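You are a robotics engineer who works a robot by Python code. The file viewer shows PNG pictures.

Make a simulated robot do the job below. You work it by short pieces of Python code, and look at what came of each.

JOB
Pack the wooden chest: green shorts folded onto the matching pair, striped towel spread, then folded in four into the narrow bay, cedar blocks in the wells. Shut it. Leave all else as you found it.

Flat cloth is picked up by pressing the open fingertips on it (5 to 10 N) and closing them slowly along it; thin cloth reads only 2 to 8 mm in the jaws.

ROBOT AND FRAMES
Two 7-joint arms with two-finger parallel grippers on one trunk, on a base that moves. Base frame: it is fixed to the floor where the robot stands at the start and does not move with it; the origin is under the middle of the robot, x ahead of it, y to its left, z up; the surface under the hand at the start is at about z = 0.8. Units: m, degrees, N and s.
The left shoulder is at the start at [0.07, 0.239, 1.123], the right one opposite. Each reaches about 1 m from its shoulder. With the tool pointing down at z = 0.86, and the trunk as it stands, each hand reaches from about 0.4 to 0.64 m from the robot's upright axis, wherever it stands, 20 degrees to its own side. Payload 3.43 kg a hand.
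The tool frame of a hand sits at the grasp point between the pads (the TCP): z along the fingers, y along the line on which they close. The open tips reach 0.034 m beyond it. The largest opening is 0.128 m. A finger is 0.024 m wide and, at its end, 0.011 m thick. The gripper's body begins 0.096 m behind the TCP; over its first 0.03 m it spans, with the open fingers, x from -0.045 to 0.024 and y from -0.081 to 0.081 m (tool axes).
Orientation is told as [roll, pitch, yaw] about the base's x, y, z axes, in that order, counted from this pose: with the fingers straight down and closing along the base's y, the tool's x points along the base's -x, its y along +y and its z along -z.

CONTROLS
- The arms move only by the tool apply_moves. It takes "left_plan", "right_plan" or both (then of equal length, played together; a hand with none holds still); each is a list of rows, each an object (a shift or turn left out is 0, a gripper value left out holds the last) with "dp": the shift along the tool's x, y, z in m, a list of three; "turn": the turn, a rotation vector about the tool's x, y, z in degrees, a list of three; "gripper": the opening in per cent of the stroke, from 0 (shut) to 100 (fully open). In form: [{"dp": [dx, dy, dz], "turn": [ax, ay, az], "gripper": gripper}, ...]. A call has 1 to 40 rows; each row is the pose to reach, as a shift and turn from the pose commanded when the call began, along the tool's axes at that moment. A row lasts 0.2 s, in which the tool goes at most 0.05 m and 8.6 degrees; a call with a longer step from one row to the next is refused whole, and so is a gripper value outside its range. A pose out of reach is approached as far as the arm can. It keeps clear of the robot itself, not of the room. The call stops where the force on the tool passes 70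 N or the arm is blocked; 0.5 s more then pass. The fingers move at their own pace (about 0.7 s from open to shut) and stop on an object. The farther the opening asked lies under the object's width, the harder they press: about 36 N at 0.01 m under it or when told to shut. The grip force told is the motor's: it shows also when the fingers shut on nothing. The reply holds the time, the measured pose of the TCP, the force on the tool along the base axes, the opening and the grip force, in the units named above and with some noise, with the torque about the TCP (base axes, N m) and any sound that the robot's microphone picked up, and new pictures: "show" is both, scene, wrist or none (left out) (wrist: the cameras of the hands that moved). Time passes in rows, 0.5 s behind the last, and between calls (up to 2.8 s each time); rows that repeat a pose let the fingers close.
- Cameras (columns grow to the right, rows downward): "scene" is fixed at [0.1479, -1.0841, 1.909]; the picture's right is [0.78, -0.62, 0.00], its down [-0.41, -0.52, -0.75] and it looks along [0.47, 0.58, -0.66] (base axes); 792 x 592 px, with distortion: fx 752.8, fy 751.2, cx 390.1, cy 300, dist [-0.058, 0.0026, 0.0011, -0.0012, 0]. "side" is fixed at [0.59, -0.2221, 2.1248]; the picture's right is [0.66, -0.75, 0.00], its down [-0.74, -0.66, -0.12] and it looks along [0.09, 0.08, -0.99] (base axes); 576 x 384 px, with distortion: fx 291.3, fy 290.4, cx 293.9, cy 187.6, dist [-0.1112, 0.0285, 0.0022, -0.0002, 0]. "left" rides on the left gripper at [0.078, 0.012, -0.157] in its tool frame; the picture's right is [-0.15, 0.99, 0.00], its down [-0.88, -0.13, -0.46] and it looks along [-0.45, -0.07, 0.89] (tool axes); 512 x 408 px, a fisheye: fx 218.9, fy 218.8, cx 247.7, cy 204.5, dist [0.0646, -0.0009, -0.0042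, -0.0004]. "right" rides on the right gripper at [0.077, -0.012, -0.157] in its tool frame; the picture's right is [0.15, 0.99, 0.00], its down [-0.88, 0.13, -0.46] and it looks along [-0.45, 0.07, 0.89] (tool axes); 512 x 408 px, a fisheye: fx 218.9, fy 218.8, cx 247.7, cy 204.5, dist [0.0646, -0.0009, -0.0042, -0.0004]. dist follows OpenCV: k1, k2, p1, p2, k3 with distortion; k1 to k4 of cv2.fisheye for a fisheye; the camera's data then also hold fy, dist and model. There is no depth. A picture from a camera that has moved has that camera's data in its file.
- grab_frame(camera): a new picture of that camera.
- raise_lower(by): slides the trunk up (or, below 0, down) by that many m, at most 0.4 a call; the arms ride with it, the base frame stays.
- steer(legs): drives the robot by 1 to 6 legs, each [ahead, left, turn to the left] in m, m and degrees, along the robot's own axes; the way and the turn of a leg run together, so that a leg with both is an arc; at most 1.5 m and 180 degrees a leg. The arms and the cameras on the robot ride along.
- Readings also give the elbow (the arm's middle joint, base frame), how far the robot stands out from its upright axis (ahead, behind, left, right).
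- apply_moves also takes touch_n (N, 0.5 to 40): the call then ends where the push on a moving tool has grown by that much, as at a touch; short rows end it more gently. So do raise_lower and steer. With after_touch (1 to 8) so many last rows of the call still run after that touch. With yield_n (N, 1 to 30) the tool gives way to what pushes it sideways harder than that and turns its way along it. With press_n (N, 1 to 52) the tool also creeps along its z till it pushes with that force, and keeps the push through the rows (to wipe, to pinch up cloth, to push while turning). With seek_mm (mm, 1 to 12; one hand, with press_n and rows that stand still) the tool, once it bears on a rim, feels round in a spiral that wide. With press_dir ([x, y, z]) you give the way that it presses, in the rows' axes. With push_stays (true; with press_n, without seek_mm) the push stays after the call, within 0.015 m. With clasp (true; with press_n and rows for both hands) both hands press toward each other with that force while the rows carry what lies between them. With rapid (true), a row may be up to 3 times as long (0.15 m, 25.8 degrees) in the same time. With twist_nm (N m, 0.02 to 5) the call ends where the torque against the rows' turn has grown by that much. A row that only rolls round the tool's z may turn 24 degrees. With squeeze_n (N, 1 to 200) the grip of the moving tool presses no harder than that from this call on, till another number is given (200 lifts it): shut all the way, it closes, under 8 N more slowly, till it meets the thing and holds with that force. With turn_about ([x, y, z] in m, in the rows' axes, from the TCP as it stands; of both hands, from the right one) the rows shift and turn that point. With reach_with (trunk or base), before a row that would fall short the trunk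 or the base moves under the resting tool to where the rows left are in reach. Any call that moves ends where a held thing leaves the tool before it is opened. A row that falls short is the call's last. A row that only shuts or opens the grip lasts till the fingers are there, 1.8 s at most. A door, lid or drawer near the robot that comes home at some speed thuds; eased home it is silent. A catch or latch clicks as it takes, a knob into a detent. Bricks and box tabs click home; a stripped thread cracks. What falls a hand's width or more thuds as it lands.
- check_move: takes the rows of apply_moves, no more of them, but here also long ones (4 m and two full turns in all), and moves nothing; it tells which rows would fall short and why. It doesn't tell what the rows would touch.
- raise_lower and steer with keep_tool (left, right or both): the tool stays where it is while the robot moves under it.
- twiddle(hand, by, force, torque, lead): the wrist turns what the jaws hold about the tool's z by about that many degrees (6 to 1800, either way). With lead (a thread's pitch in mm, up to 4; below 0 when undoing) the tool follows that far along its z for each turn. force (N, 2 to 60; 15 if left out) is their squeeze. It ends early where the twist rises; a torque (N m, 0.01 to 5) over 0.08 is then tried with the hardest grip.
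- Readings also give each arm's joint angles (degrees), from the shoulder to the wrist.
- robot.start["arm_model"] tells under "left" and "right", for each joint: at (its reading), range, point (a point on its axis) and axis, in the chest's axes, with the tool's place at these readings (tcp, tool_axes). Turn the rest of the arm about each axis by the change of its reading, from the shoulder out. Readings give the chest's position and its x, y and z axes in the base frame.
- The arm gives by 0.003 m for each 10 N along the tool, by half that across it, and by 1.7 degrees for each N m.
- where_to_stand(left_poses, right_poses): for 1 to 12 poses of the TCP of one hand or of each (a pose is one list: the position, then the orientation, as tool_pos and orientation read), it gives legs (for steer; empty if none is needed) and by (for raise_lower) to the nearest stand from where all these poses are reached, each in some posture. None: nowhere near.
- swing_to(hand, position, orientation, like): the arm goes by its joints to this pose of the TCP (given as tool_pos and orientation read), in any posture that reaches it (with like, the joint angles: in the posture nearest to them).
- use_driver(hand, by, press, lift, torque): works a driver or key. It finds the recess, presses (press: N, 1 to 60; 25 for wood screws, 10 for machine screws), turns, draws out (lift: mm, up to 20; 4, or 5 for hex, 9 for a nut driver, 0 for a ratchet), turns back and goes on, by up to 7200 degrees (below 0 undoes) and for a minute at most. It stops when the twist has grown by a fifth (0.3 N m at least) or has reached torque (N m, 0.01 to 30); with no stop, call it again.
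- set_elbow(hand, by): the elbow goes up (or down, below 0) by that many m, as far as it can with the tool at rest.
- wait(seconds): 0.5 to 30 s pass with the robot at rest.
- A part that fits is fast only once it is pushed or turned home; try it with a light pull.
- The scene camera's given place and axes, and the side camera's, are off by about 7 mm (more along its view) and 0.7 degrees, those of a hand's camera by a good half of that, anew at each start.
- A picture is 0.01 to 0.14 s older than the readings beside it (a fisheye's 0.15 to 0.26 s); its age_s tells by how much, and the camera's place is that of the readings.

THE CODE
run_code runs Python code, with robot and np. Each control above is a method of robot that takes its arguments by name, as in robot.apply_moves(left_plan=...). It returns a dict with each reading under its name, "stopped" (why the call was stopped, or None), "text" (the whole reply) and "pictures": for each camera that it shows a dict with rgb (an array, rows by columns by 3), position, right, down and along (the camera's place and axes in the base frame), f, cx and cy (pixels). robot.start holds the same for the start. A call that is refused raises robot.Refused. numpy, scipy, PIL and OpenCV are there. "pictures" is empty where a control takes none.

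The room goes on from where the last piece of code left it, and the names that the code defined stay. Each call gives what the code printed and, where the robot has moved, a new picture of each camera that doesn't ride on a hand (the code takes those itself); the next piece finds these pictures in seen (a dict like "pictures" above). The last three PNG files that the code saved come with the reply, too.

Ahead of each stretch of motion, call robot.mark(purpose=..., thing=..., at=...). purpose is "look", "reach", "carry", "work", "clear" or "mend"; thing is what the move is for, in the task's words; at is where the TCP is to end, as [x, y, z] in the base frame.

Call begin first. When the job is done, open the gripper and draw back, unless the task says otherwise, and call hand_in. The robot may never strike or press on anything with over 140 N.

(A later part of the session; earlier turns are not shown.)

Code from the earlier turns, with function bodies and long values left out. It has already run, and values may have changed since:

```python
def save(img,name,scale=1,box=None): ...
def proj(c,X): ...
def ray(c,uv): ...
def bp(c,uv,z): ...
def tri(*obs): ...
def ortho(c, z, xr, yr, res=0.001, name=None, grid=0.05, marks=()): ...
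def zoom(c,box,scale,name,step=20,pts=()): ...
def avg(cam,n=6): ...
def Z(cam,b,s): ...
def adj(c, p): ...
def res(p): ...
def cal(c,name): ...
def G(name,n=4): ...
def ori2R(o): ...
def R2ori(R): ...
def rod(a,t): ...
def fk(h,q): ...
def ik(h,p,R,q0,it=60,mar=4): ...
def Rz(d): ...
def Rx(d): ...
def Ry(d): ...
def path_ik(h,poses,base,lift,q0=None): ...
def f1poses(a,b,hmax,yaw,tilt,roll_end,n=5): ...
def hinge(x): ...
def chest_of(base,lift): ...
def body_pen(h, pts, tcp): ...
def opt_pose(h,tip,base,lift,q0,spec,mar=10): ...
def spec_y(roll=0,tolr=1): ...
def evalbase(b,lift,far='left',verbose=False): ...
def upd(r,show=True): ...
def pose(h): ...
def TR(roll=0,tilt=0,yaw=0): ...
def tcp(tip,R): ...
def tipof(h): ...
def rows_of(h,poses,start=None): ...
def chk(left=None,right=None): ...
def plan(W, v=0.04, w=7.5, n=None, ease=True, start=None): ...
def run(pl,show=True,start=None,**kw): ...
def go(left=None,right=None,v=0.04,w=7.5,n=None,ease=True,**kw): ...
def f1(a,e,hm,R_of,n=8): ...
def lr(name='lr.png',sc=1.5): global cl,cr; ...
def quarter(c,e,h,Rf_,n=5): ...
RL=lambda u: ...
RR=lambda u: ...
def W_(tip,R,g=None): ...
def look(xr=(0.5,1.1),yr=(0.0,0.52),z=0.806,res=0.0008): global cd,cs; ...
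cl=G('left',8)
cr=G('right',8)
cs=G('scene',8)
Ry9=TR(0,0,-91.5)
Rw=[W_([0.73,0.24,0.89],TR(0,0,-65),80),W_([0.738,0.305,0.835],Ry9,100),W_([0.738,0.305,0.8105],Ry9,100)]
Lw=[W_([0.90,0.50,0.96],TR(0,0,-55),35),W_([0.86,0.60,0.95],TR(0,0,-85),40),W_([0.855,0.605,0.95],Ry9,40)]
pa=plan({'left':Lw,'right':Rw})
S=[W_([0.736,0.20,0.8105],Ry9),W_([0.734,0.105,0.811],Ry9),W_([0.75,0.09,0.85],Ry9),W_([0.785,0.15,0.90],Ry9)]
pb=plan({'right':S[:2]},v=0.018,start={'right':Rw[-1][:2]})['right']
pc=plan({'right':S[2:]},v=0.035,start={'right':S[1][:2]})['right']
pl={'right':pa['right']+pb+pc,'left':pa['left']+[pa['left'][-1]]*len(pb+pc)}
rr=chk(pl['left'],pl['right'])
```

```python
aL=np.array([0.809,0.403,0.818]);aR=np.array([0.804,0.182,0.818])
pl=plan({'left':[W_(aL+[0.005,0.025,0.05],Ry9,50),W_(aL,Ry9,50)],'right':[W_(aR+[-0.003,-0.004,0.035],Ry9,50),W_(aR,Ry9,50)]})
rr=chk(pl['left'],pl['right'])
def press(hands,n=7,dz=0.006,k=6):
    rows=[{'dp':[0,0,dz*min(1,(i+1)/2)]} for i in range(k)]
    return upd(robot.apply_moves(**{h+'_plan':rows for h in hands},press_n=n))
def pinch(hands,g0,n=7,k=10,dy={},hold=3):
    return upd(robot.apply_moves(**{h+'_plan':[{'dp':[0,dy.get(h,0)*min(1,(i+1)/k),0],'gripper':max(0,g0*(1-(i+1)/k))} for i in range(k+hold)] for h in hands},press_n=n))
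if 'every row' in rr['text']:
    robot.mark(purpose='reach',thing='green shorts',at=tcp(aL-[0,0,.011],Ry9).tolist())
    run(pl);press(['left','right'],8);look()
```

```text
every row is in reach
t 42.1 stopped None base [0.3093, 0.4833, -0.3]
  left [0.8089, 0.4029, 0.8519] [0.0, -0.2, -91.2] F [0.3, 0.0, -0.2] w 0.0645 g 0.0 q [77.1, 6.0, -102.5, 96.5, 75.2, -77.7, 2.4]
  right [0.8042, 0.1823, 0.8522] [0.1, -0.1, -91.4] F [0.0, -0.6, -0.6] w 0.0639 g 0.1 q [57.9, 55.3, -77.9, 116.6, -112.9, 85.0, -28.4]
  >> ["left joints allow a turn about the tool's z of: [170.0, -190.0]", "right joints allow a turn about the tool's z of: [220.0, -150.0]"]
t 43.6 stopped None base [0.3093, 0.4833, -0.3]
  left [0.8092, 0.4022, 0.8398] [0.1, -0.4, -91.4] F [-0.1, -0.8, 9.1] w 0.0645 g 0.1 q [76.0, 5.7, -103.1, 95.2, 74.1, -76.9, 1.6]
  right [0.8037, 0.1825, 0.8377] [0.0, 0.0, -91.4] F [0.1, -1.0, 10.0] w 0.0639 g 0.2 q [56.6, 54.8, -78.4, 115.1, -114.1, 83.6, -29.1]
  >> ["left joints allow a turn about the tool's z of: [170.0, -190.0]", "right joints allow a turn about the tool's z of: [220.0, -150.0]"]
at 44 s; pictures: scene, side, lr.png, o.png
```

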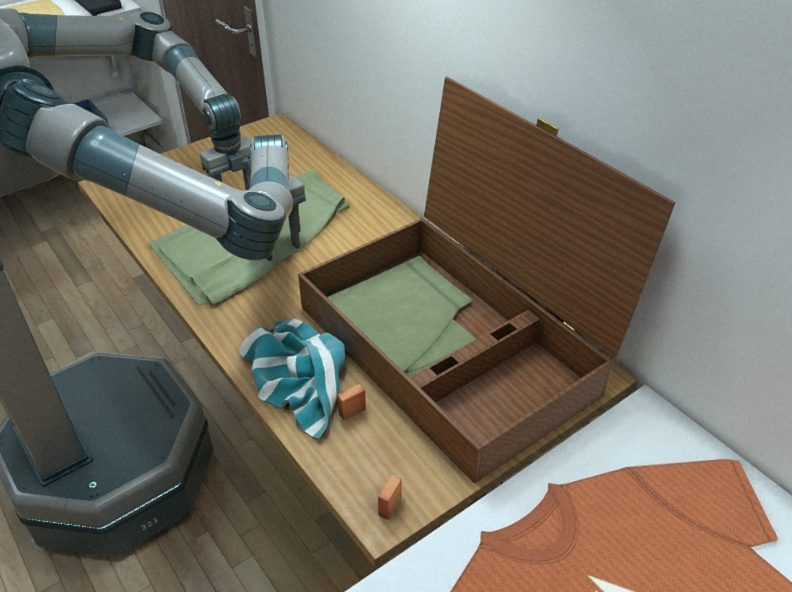

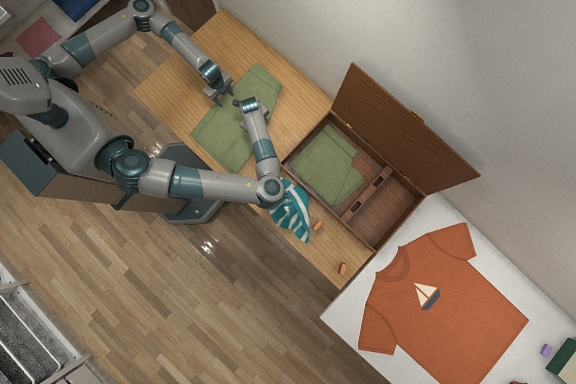

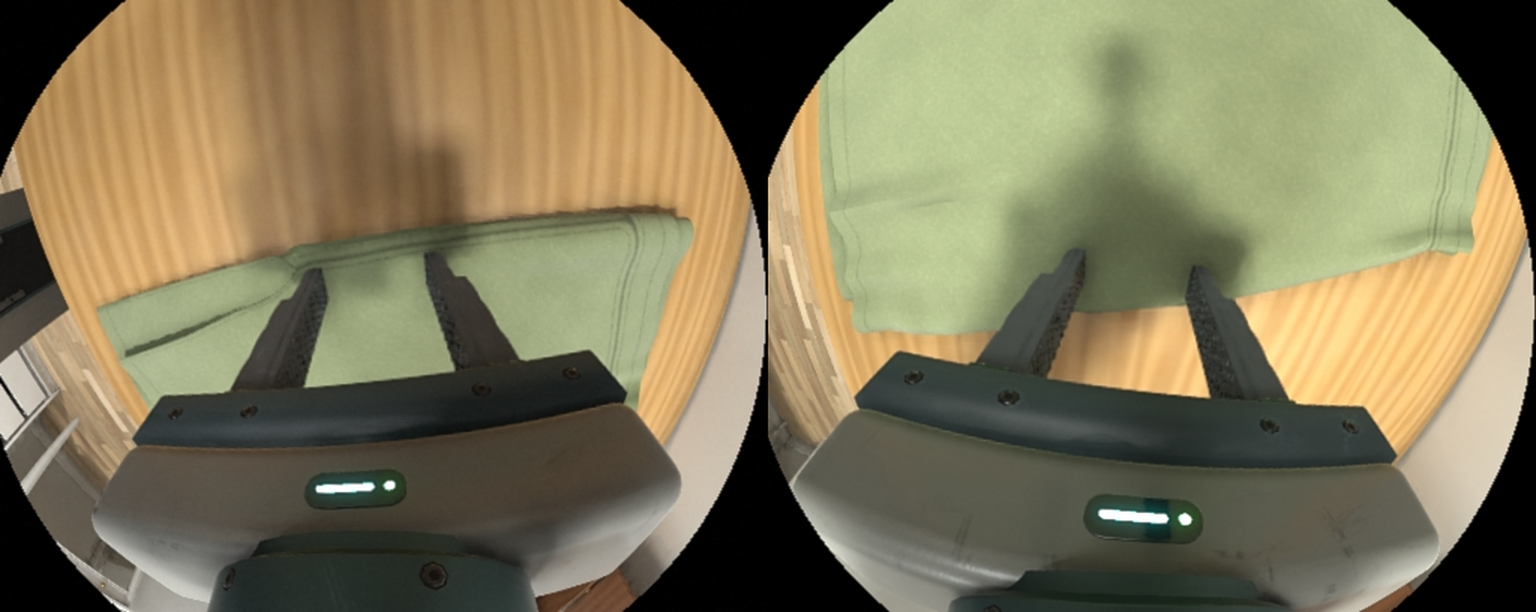

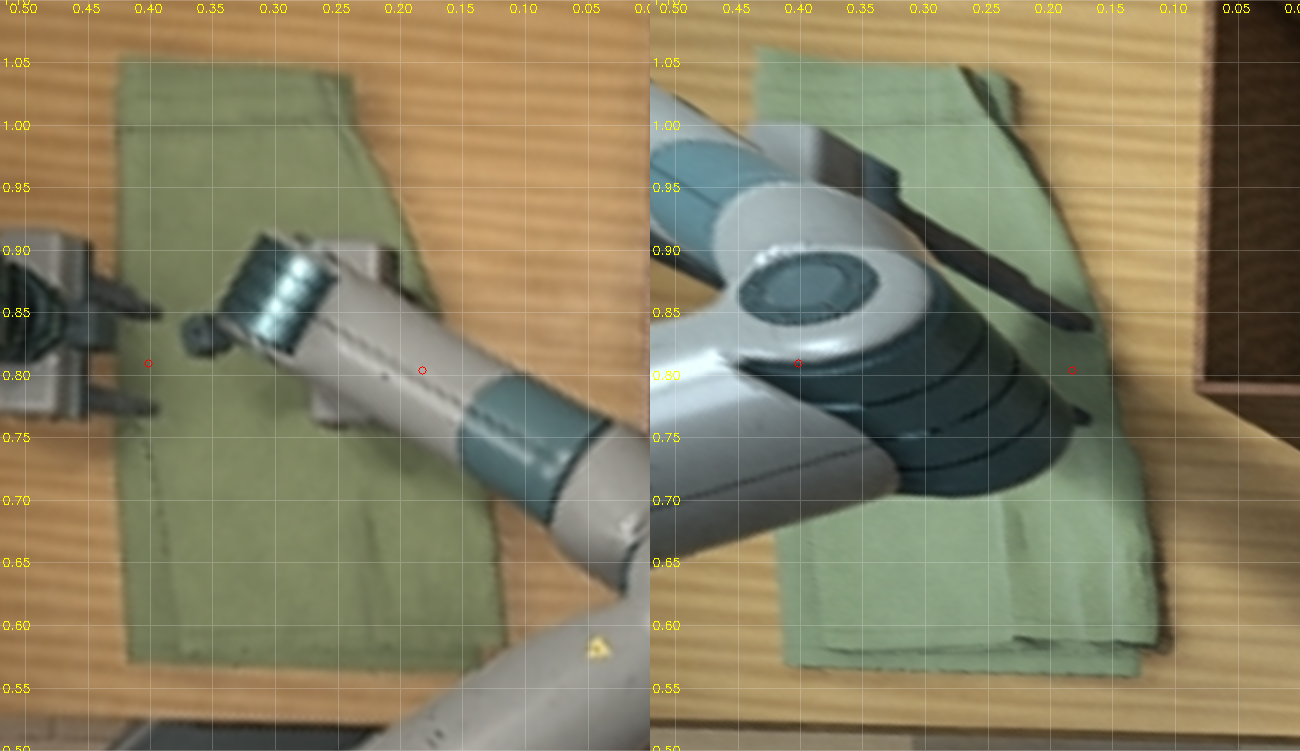

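```python
robot.mark(purpose='work',thing='green shorts',at=list(pose('right')[0]))
pinch(['left','right'],50,8,k=11,hold=3);look()
```

```text
t 53.6 stopped None base [0.3094, 0.4833, -0.3]
  left [0.8095, 0.4019, 0.8394] [0.4, -0.1, -91.3] F [0.9, -0.6, 6.2] w 0.0077 g 31.0 q [75.9, 5.5, -103.0, 95.3, 73.7, -77.4, 2.1]
  right [0.804, 0.1833, 0.8382] [0.3, 0.3, -91.6] F [-1.6, 0.1, 9.6] w 0.0087 g 10.1 q [56.4, 54.9, -78.1, 115.4, -114.2, 83.3, -28.7]
  >> ["left joints allow a turn about the tool's z of: [170.0, -190.0]", "right joints allow a turn about the tool's z of: [220.0, -150.0]"]
at 54 s; pictures: scene, side, lr.png, o.png
```

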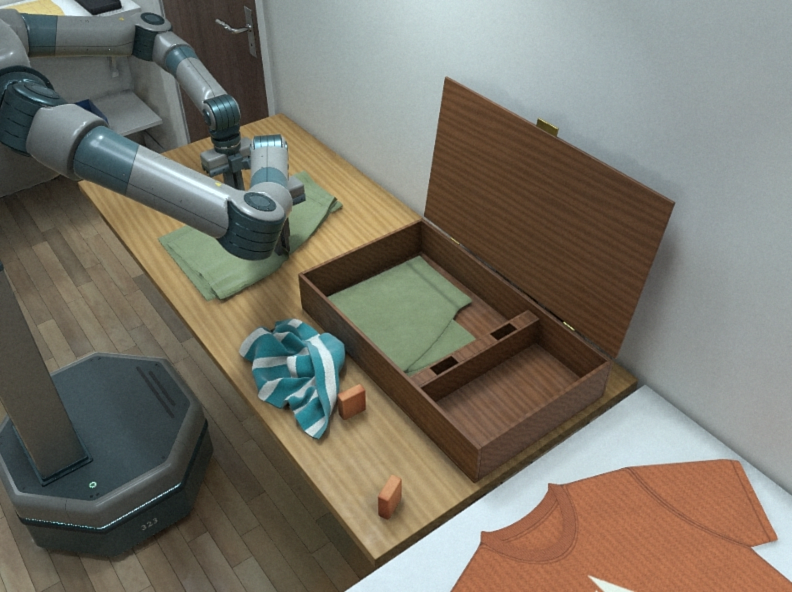

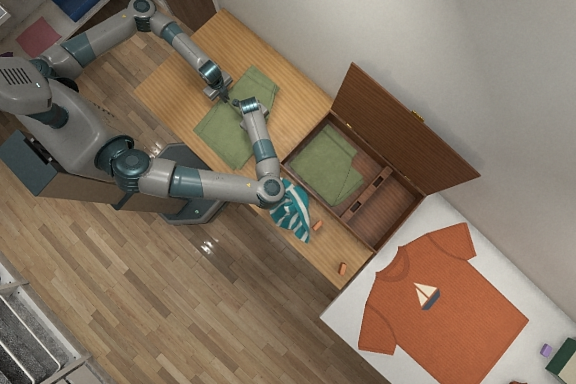

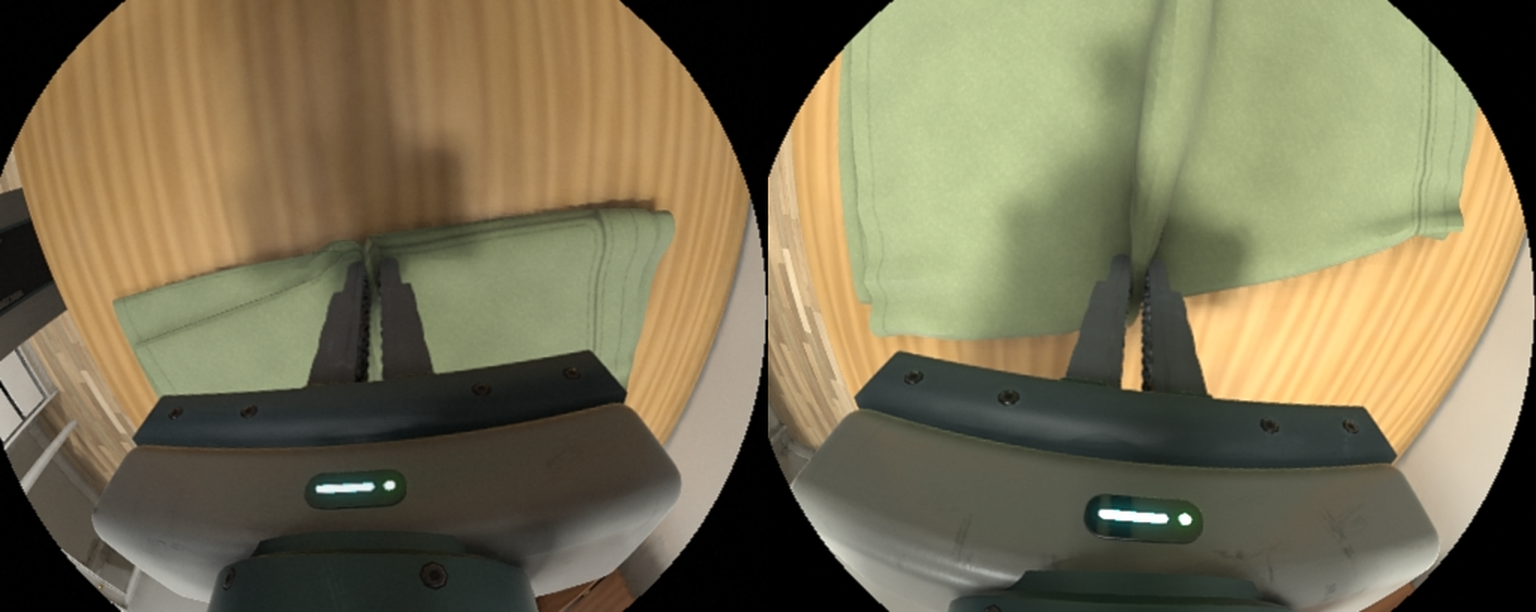

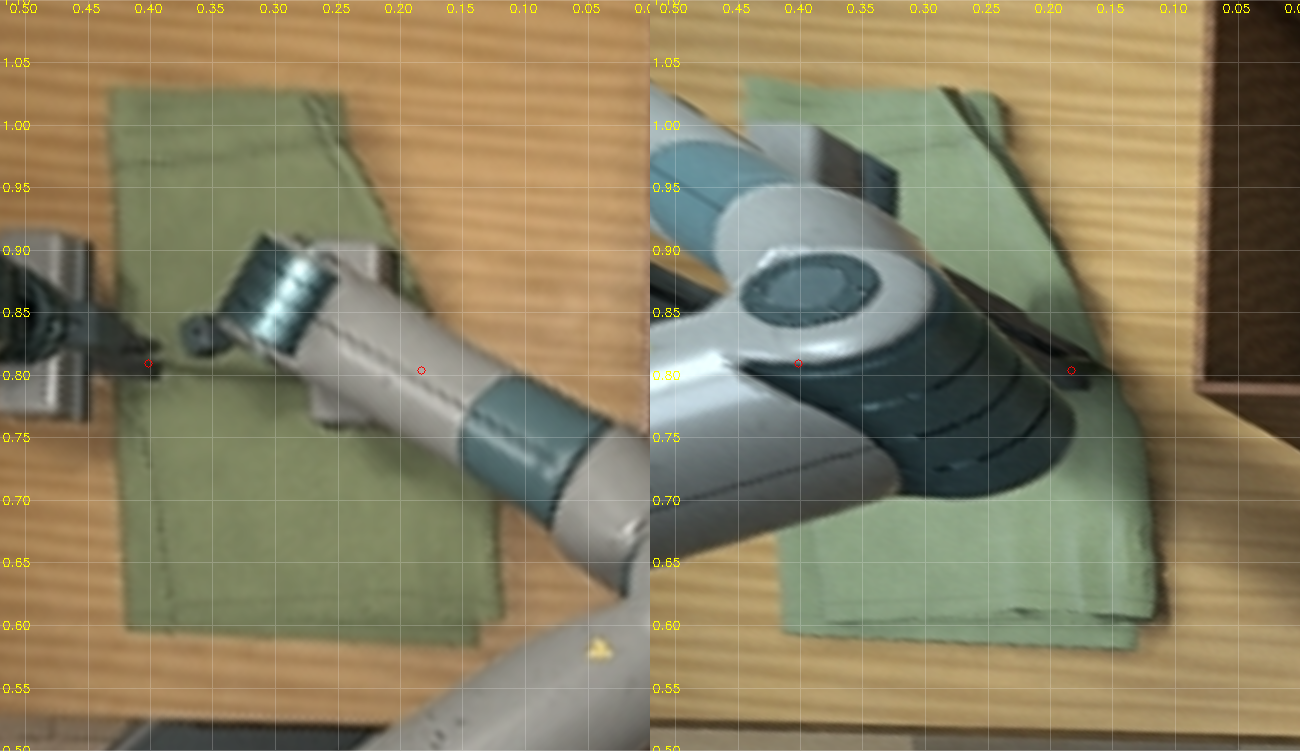

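```python
tl,tr=tipof('left'),tipof('right')
robot.mark(purpose='carry',thing='green shorts',at=[0.805,0.183,1.19])
pl=plan({'left':[W_([tl[0],tl[1],0.93],Ry9)],'right':[W_([tr[0],tr[1],0.93],Ry9)]},v=0.022)
run(pl);lr();cs=G('scene');zoom(cs,(130,120,370,330),4.5,'z1.png')
```

```text
t 55.8 stopped None base [0.3093, 0.4833, -0.3]
  left [0.81, 0.4024, 0.9601] [-0.2, 0.2, -91.4] F [0.6, -1.0, -0.8] w 0.0077 g 31.3 q [85.3, 6.8, -95.9, 101.4, 84.2, -84.8, 4.0]
  right [0.8044, 0.1829, 0.9602] [0.0, -0.1, -91.7] F [0.4, -0.3, -1.2] w 0.0081 g 8.2 q [66.4, 56.8, -72.0, 122.2, -102.1, 95.1, -25.6]
  >> ["left joints allow a turn about the tool's z of: [170.0, -170.0]", "right joints allow a turn about the tool's z of: [200.0, -140.0]"]
at 56 s; pictures: scene, side, lr.png, z1.png
```

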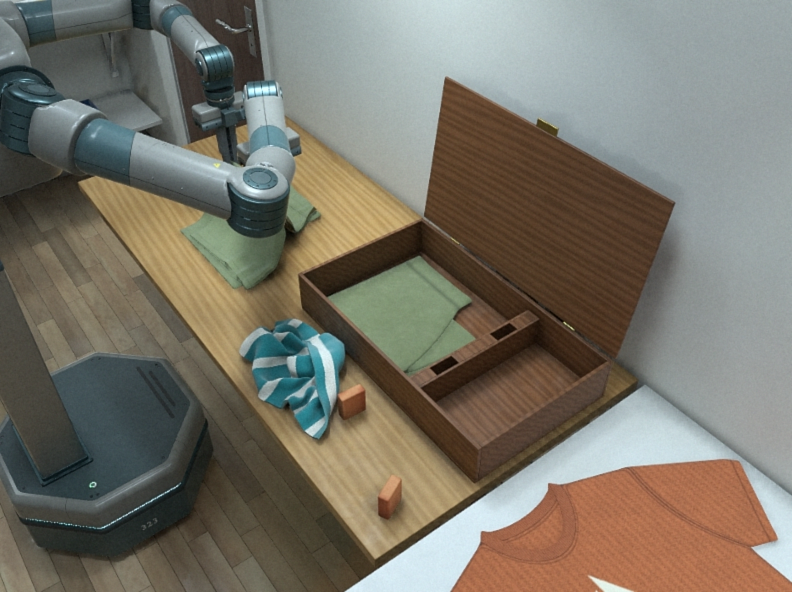

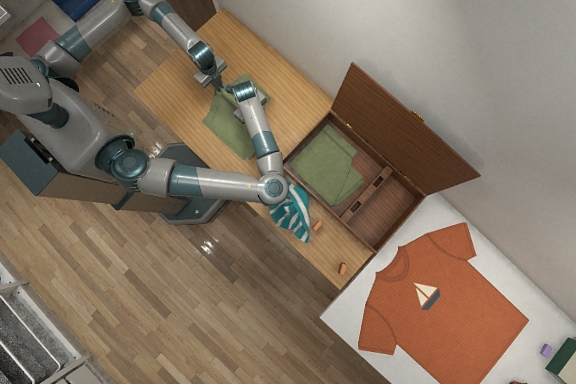

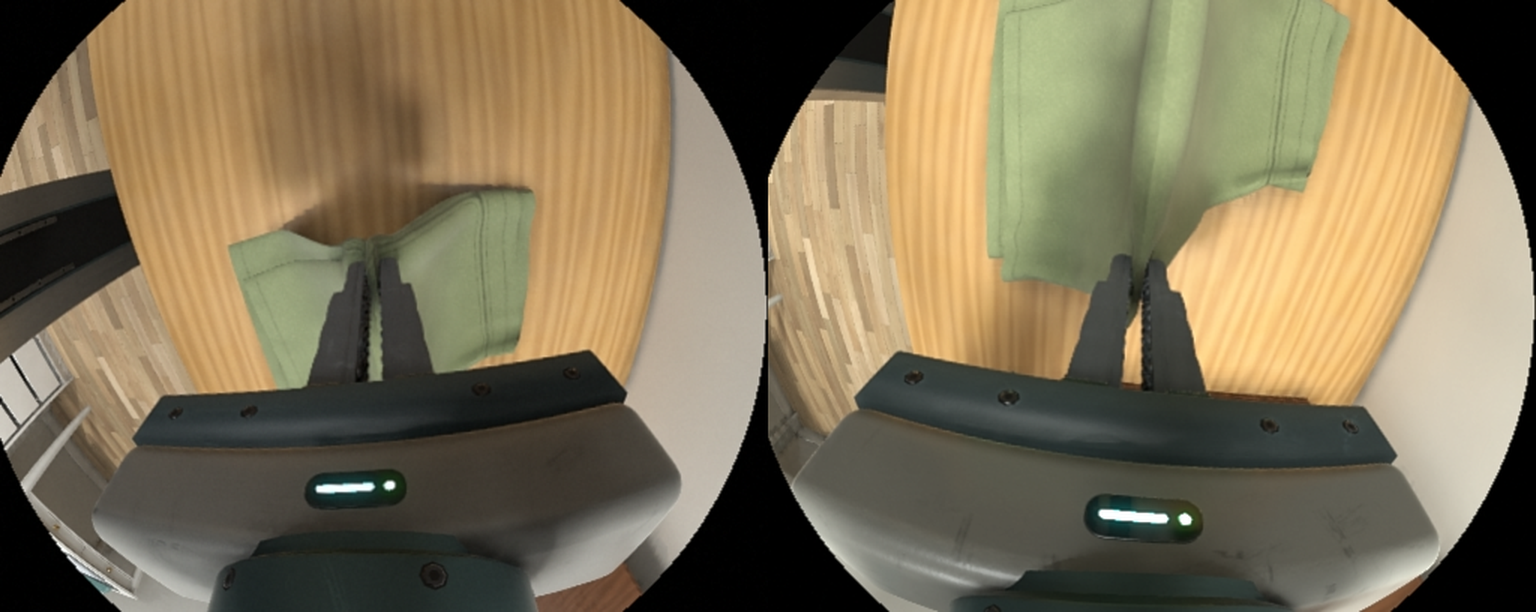

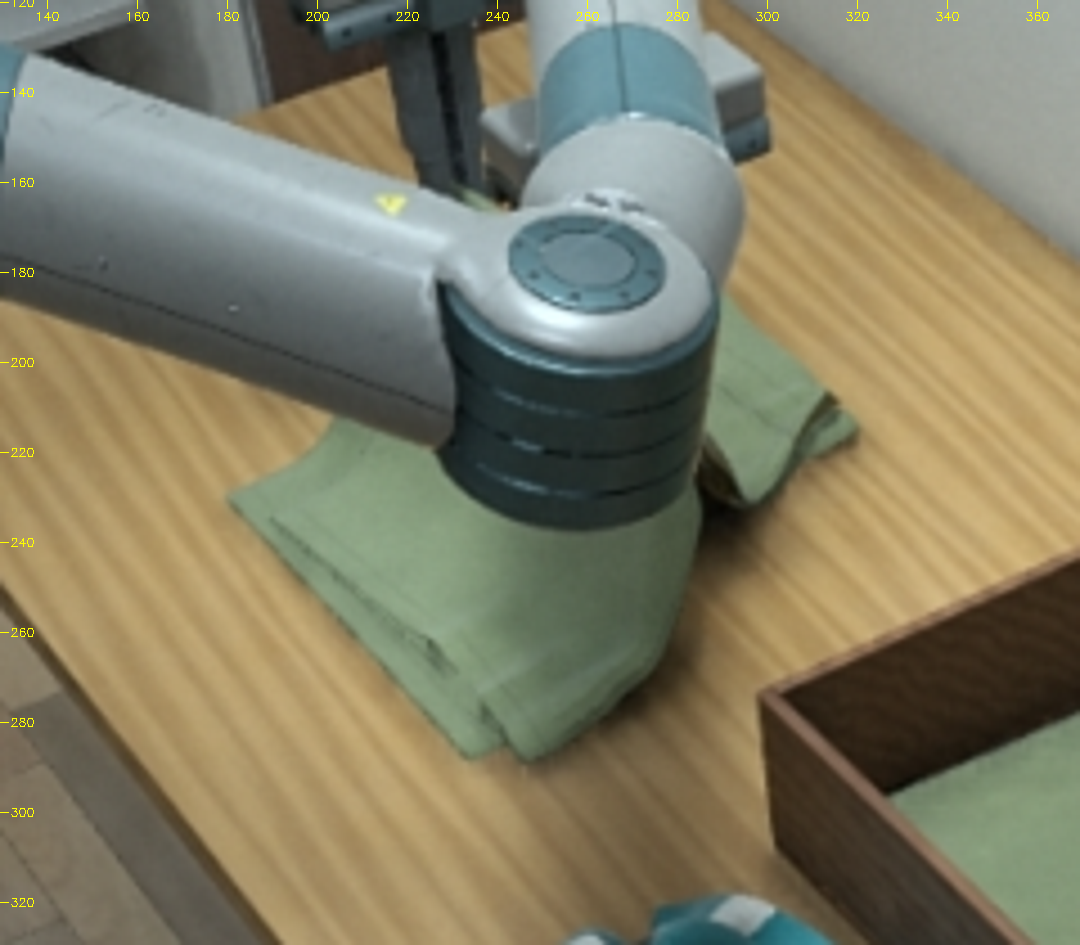

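```python
Rt=TR(0,15,-91.5)
pl=plan({'left':[W_([0.812,tl[1],1.04],TR(0,5,-91.5),0),W_([0.86,tl[1],1.155],Rt,0)],'right':[W_([0.807,tr[1],1.04],TR(0,5,-91.5),0),W_([0.855,tr[1],1.155],Rt,0)]},v=0.028)
pl={h:[(p,R,0) for p,R,g in x] for h,x in pl.items()}
rr=chk(pl['left'],pl['right'])
if 'every row' in rr['text']:
    run(pl);lr();cs=G('scene');zoom(cs,(130,40,400,300),4,'z1.png')
```

```text
every row is in reach
t 58.4 stopped None base [0.3093, 0.4833, -0.3]
  left [0.853, 0.4023, 1.1873] [14.7, 0.1, -91.8] F [-0.5, -1.7, -1.4] w 0.0074 g 30.7 q [105.4, 7.1, -84.5, 101.5, 91.5, -94.9, 2.8]
  right [0.8474, 0.1846, 1.1872] [14.8, 0.2, -91.3] F [1.1, -0.8, -1.4] w 0.0081 g 8.1 q [95.1, 56.2, -70.2, 121.9, -88.7, 102.8, -24.0]
  >> ["left joints allow a turn about the tool's z of: [170.0, -170.0]", "right joints allow a turn about the tool's z of: [190.0, -140.0]"]
at 59 s; pictures: scene, side, lr.png, z1.png
```

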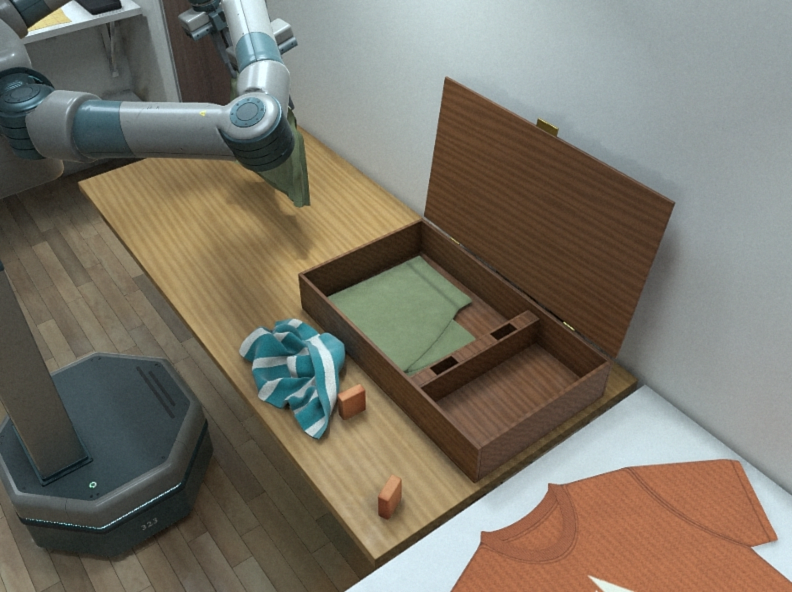

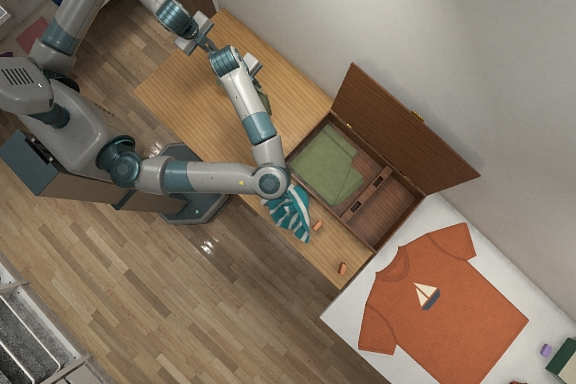

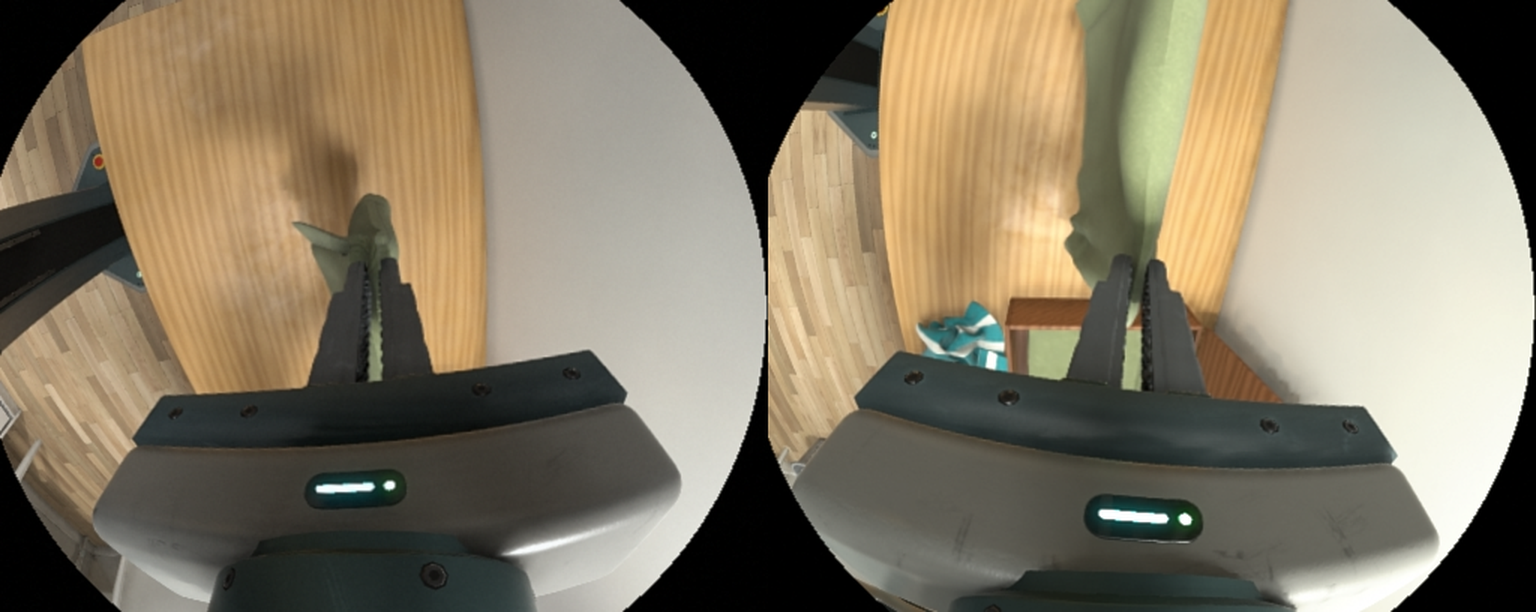

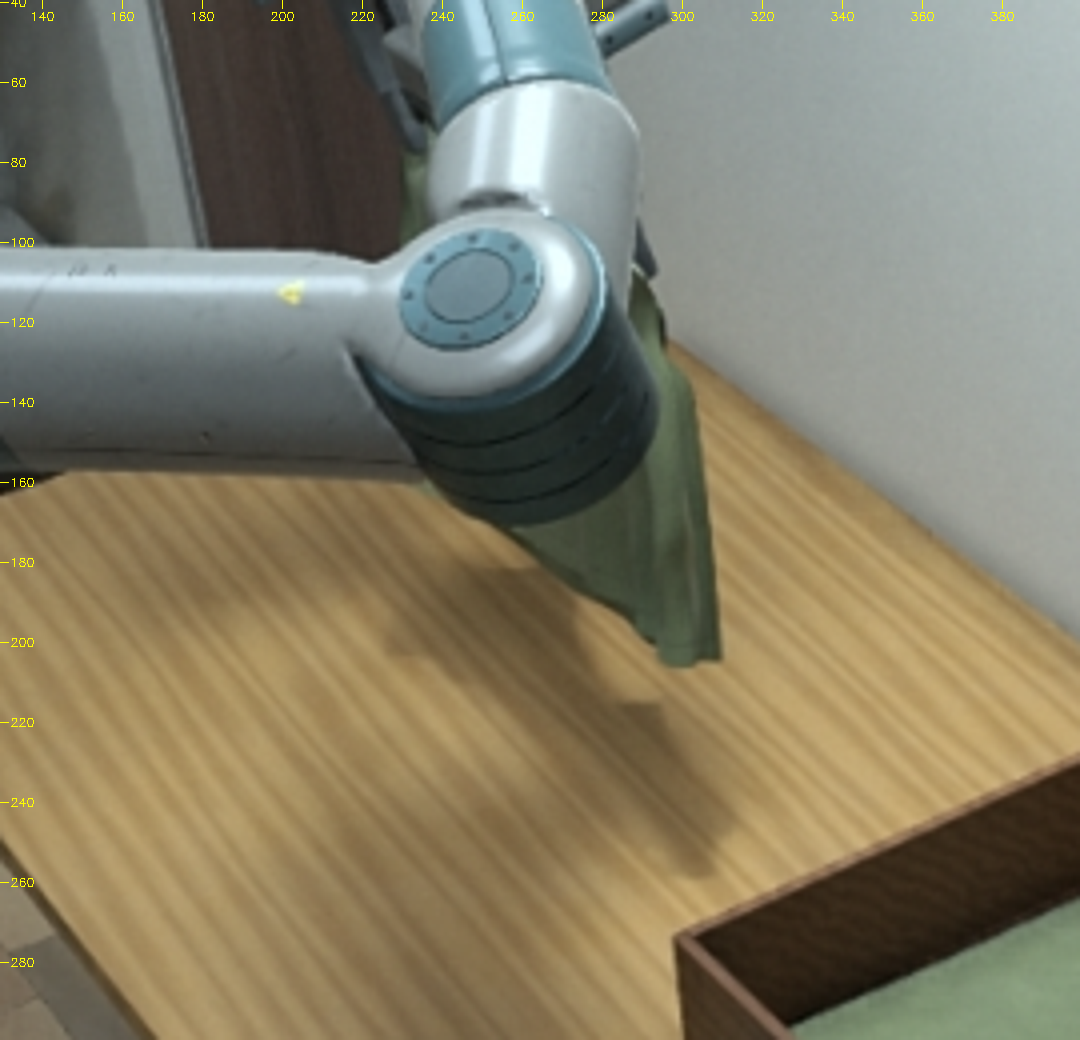

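```python
def bpx(c,uv,x):
    d=ray(c,uv); return c['position']+d*(x-c['position'][0])/d[0]
for x in (0.83,0.85,0.87): print(bpx(cs,(309,204.3),x),bpx(cs,(298,205.5),x))
zl=bpx(cs,(298,205.5),0.86)[2]
if zl>0.905:
    robot.mark(purpose='carry',thing='green shorts',at=[0.83,-0.285,1.187])
    upd(robot.steer(legs=[[-0.015,-0.475,0]]))
    lr();cs=G('scene');zoom(cs,(280,100,620,420),3.2,'z1.png')
```

```text
[0.83   0.0782 0.9812] [0.83   0.1263 0.9523]
[0.85   0.1123 0.9543] [0.85   0.1618 0.9245]
[0.87   0.1464 0.9273] [0.87   0.1973 0.8967]
t 62.2 stopped None base [0.2915, 0.0037, -0.6]
  left [0.8349, -0.0783, 1.1879] [14.8, 0.1, -92.2] F [0.1, -1.5, -2.1] w 0.0074 g 29.9 q [105.5, 7.2, -84.5, 101.6, 91.5, -95.0, 2.9]
  right [0.828, -0.2962, 1.1878] [14.9, 0.2, -91.6] F [0.9, -1.0, -1.6] w 0.0081 g 7.8 q [95.1, 56.2, -70.1, 122.0, -88.7, 102.8, -23.9]
at 63 s; pictures: scene, side, lr.png, z1.png
```

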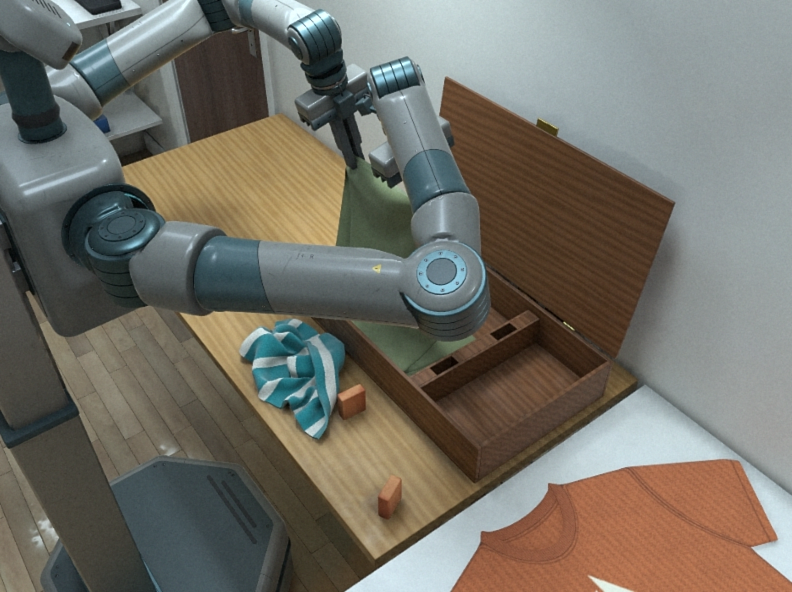

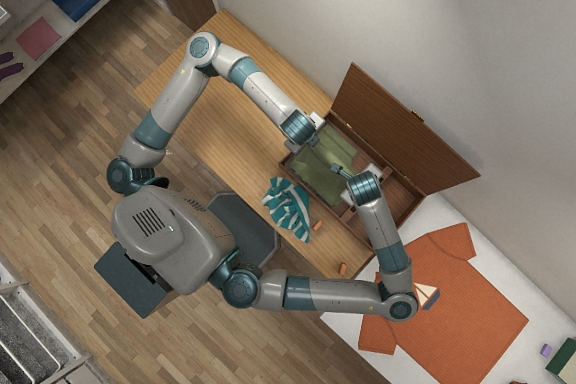

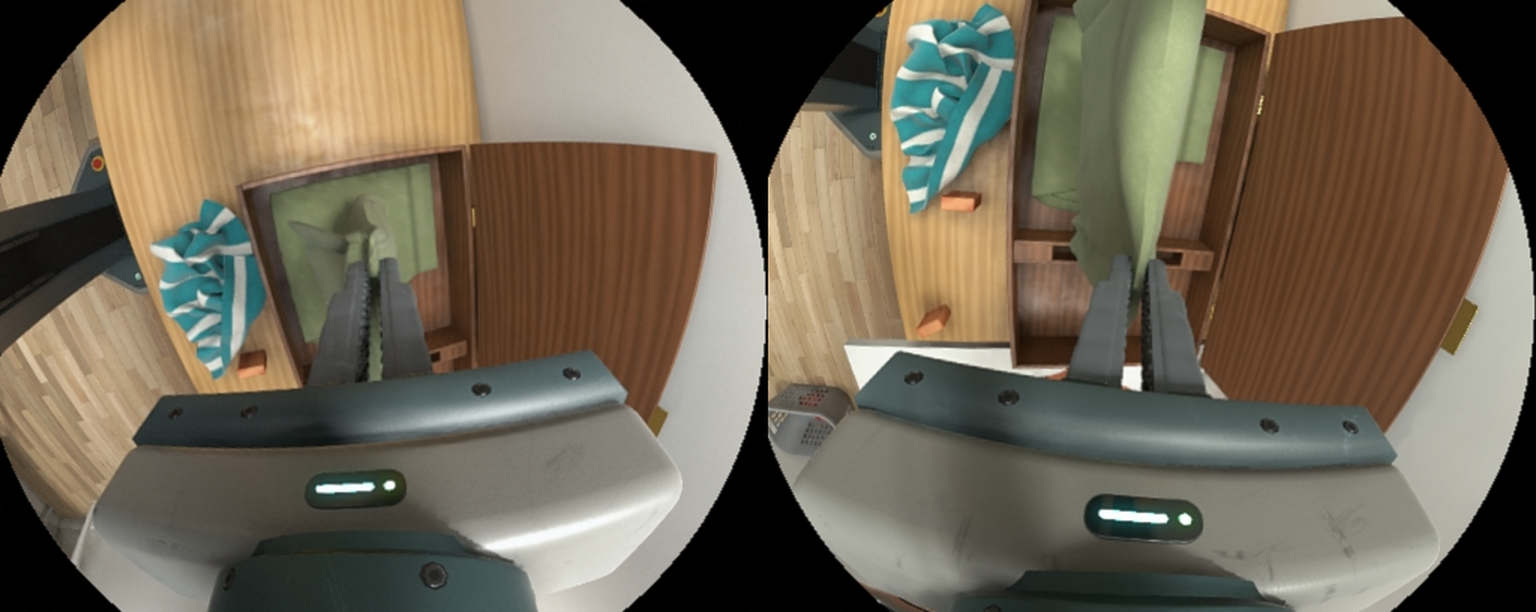

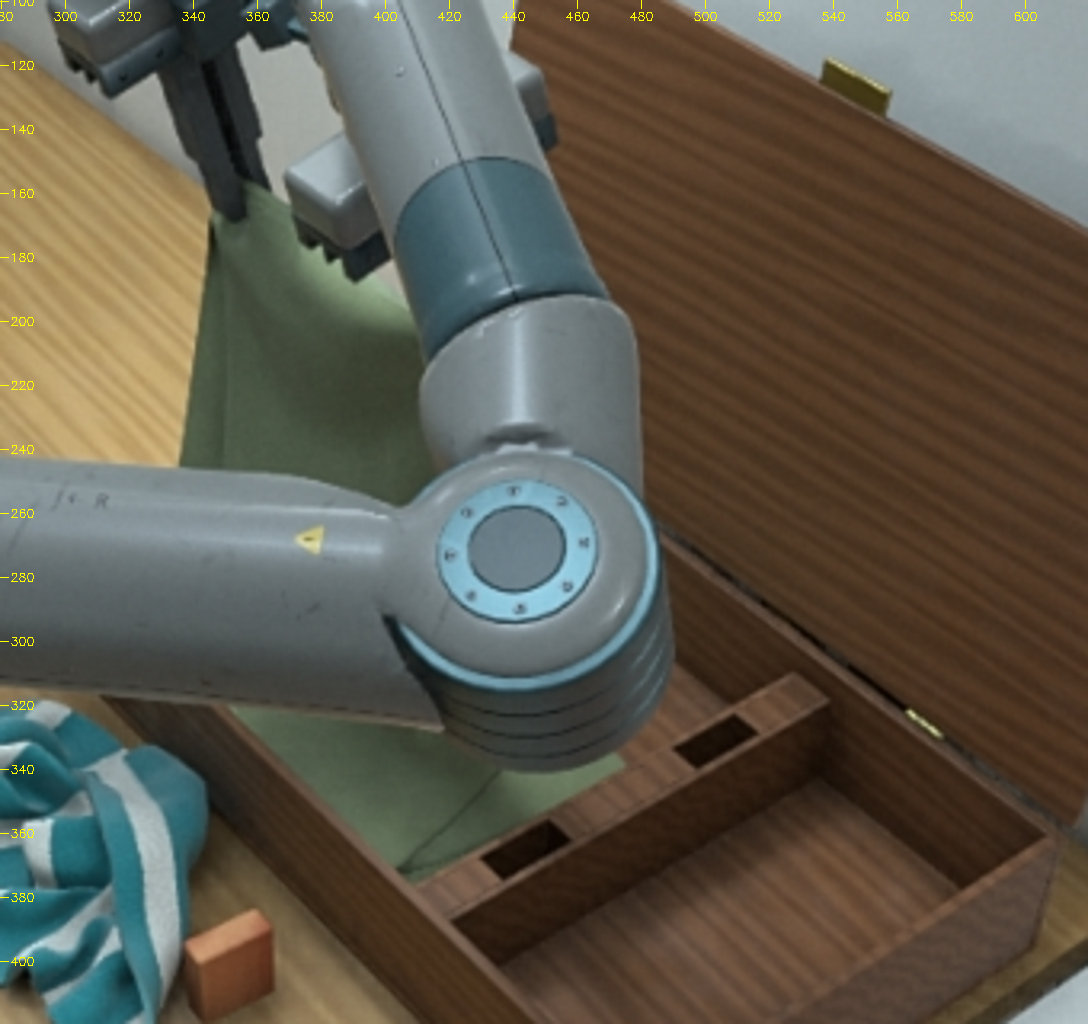

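```python
tl,tr=tipof('left'),tipof('right');print(tl,tr,np.linalg.norm(tl-tr))
def both(x,z,tilt,g=None,yl=-0.065,sep=0.2185):
    R=TR(0,tilt,-91.5);y=yl-(x-1.0)*0.026
    return W_([x,y,z],R,g),W_([x-sep*0.026,y-sep,z],R,g)
ws=[both(0.93,1.135,20),both(1.0,1.095,22),both(1.02,1.058,22)]
pl=plan({'left':[w[0] for w in ws],'right':[w[1] for w in ws]},v=0.022)
def layarc(x0,x1,z0,z1,p=1.35,n=8):
    o=[]
    for th in np.linspace(0,np.pi/2,n+1)[1:]:
        o.append((x0+(x1-x0)*np.sin(th)**(2/p),z1+(z0-z1)*max(0,np.cos(th))**(2/p)))
    return o
ws2=[both(x,z,18) for x,z in layarc(1.02,0.818,1.058,0.832)]
rr=chk(pl['left']+[w[0][:2] for w in ws2],pl['right']+[w[1][:2] for w in ws2])
if 'every row' in rr['text']:
    robot.mark(purpose='carry',thing='green shorts',at=ws2[-1][1][0].tolist())
    run(pl);lr();cs=G('scene');zoom(cs,(280,100,620,420),3.2,'z1.png');cd=G('side');zoom(cd,(260,90,420,250),6,'z2.png')
```

```text
[ 0.8436 -0.0786  1.155 ] [ 0.8367 -0.2963  1.1549] 0.21786075996232915
every row is in reach
t 66.4 stopped None base [0.2914, 0.0037, -0.6]
  left [1.0067, -0.0672, 1.0893] [21.7, 0.7, -91.3] F [-0.4, -2.4, -1.8] w 0.0074 g 30.0 q [96.2, 5.6, -92.7, 79.1, 75.2, -83.3, -16.2]
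  right [1.0008, -0.2858, 1.0885] [22.0, 0.6, -91.4] F [1.6, -1.2, -0.9] w 0.0081 g 8.0 q [84.6, 45.6, -75.2, 98.5, -109.6, 87.3, -38.1]
  >> ["left joints allow a turn about the tool's z of: [150.0, -210.0]", "right joints allow a turn about the tool's z of: [230.0, -130.0]"]
at 68 s; pictures: scene, side, lr.png, z1.png, z2.png
```

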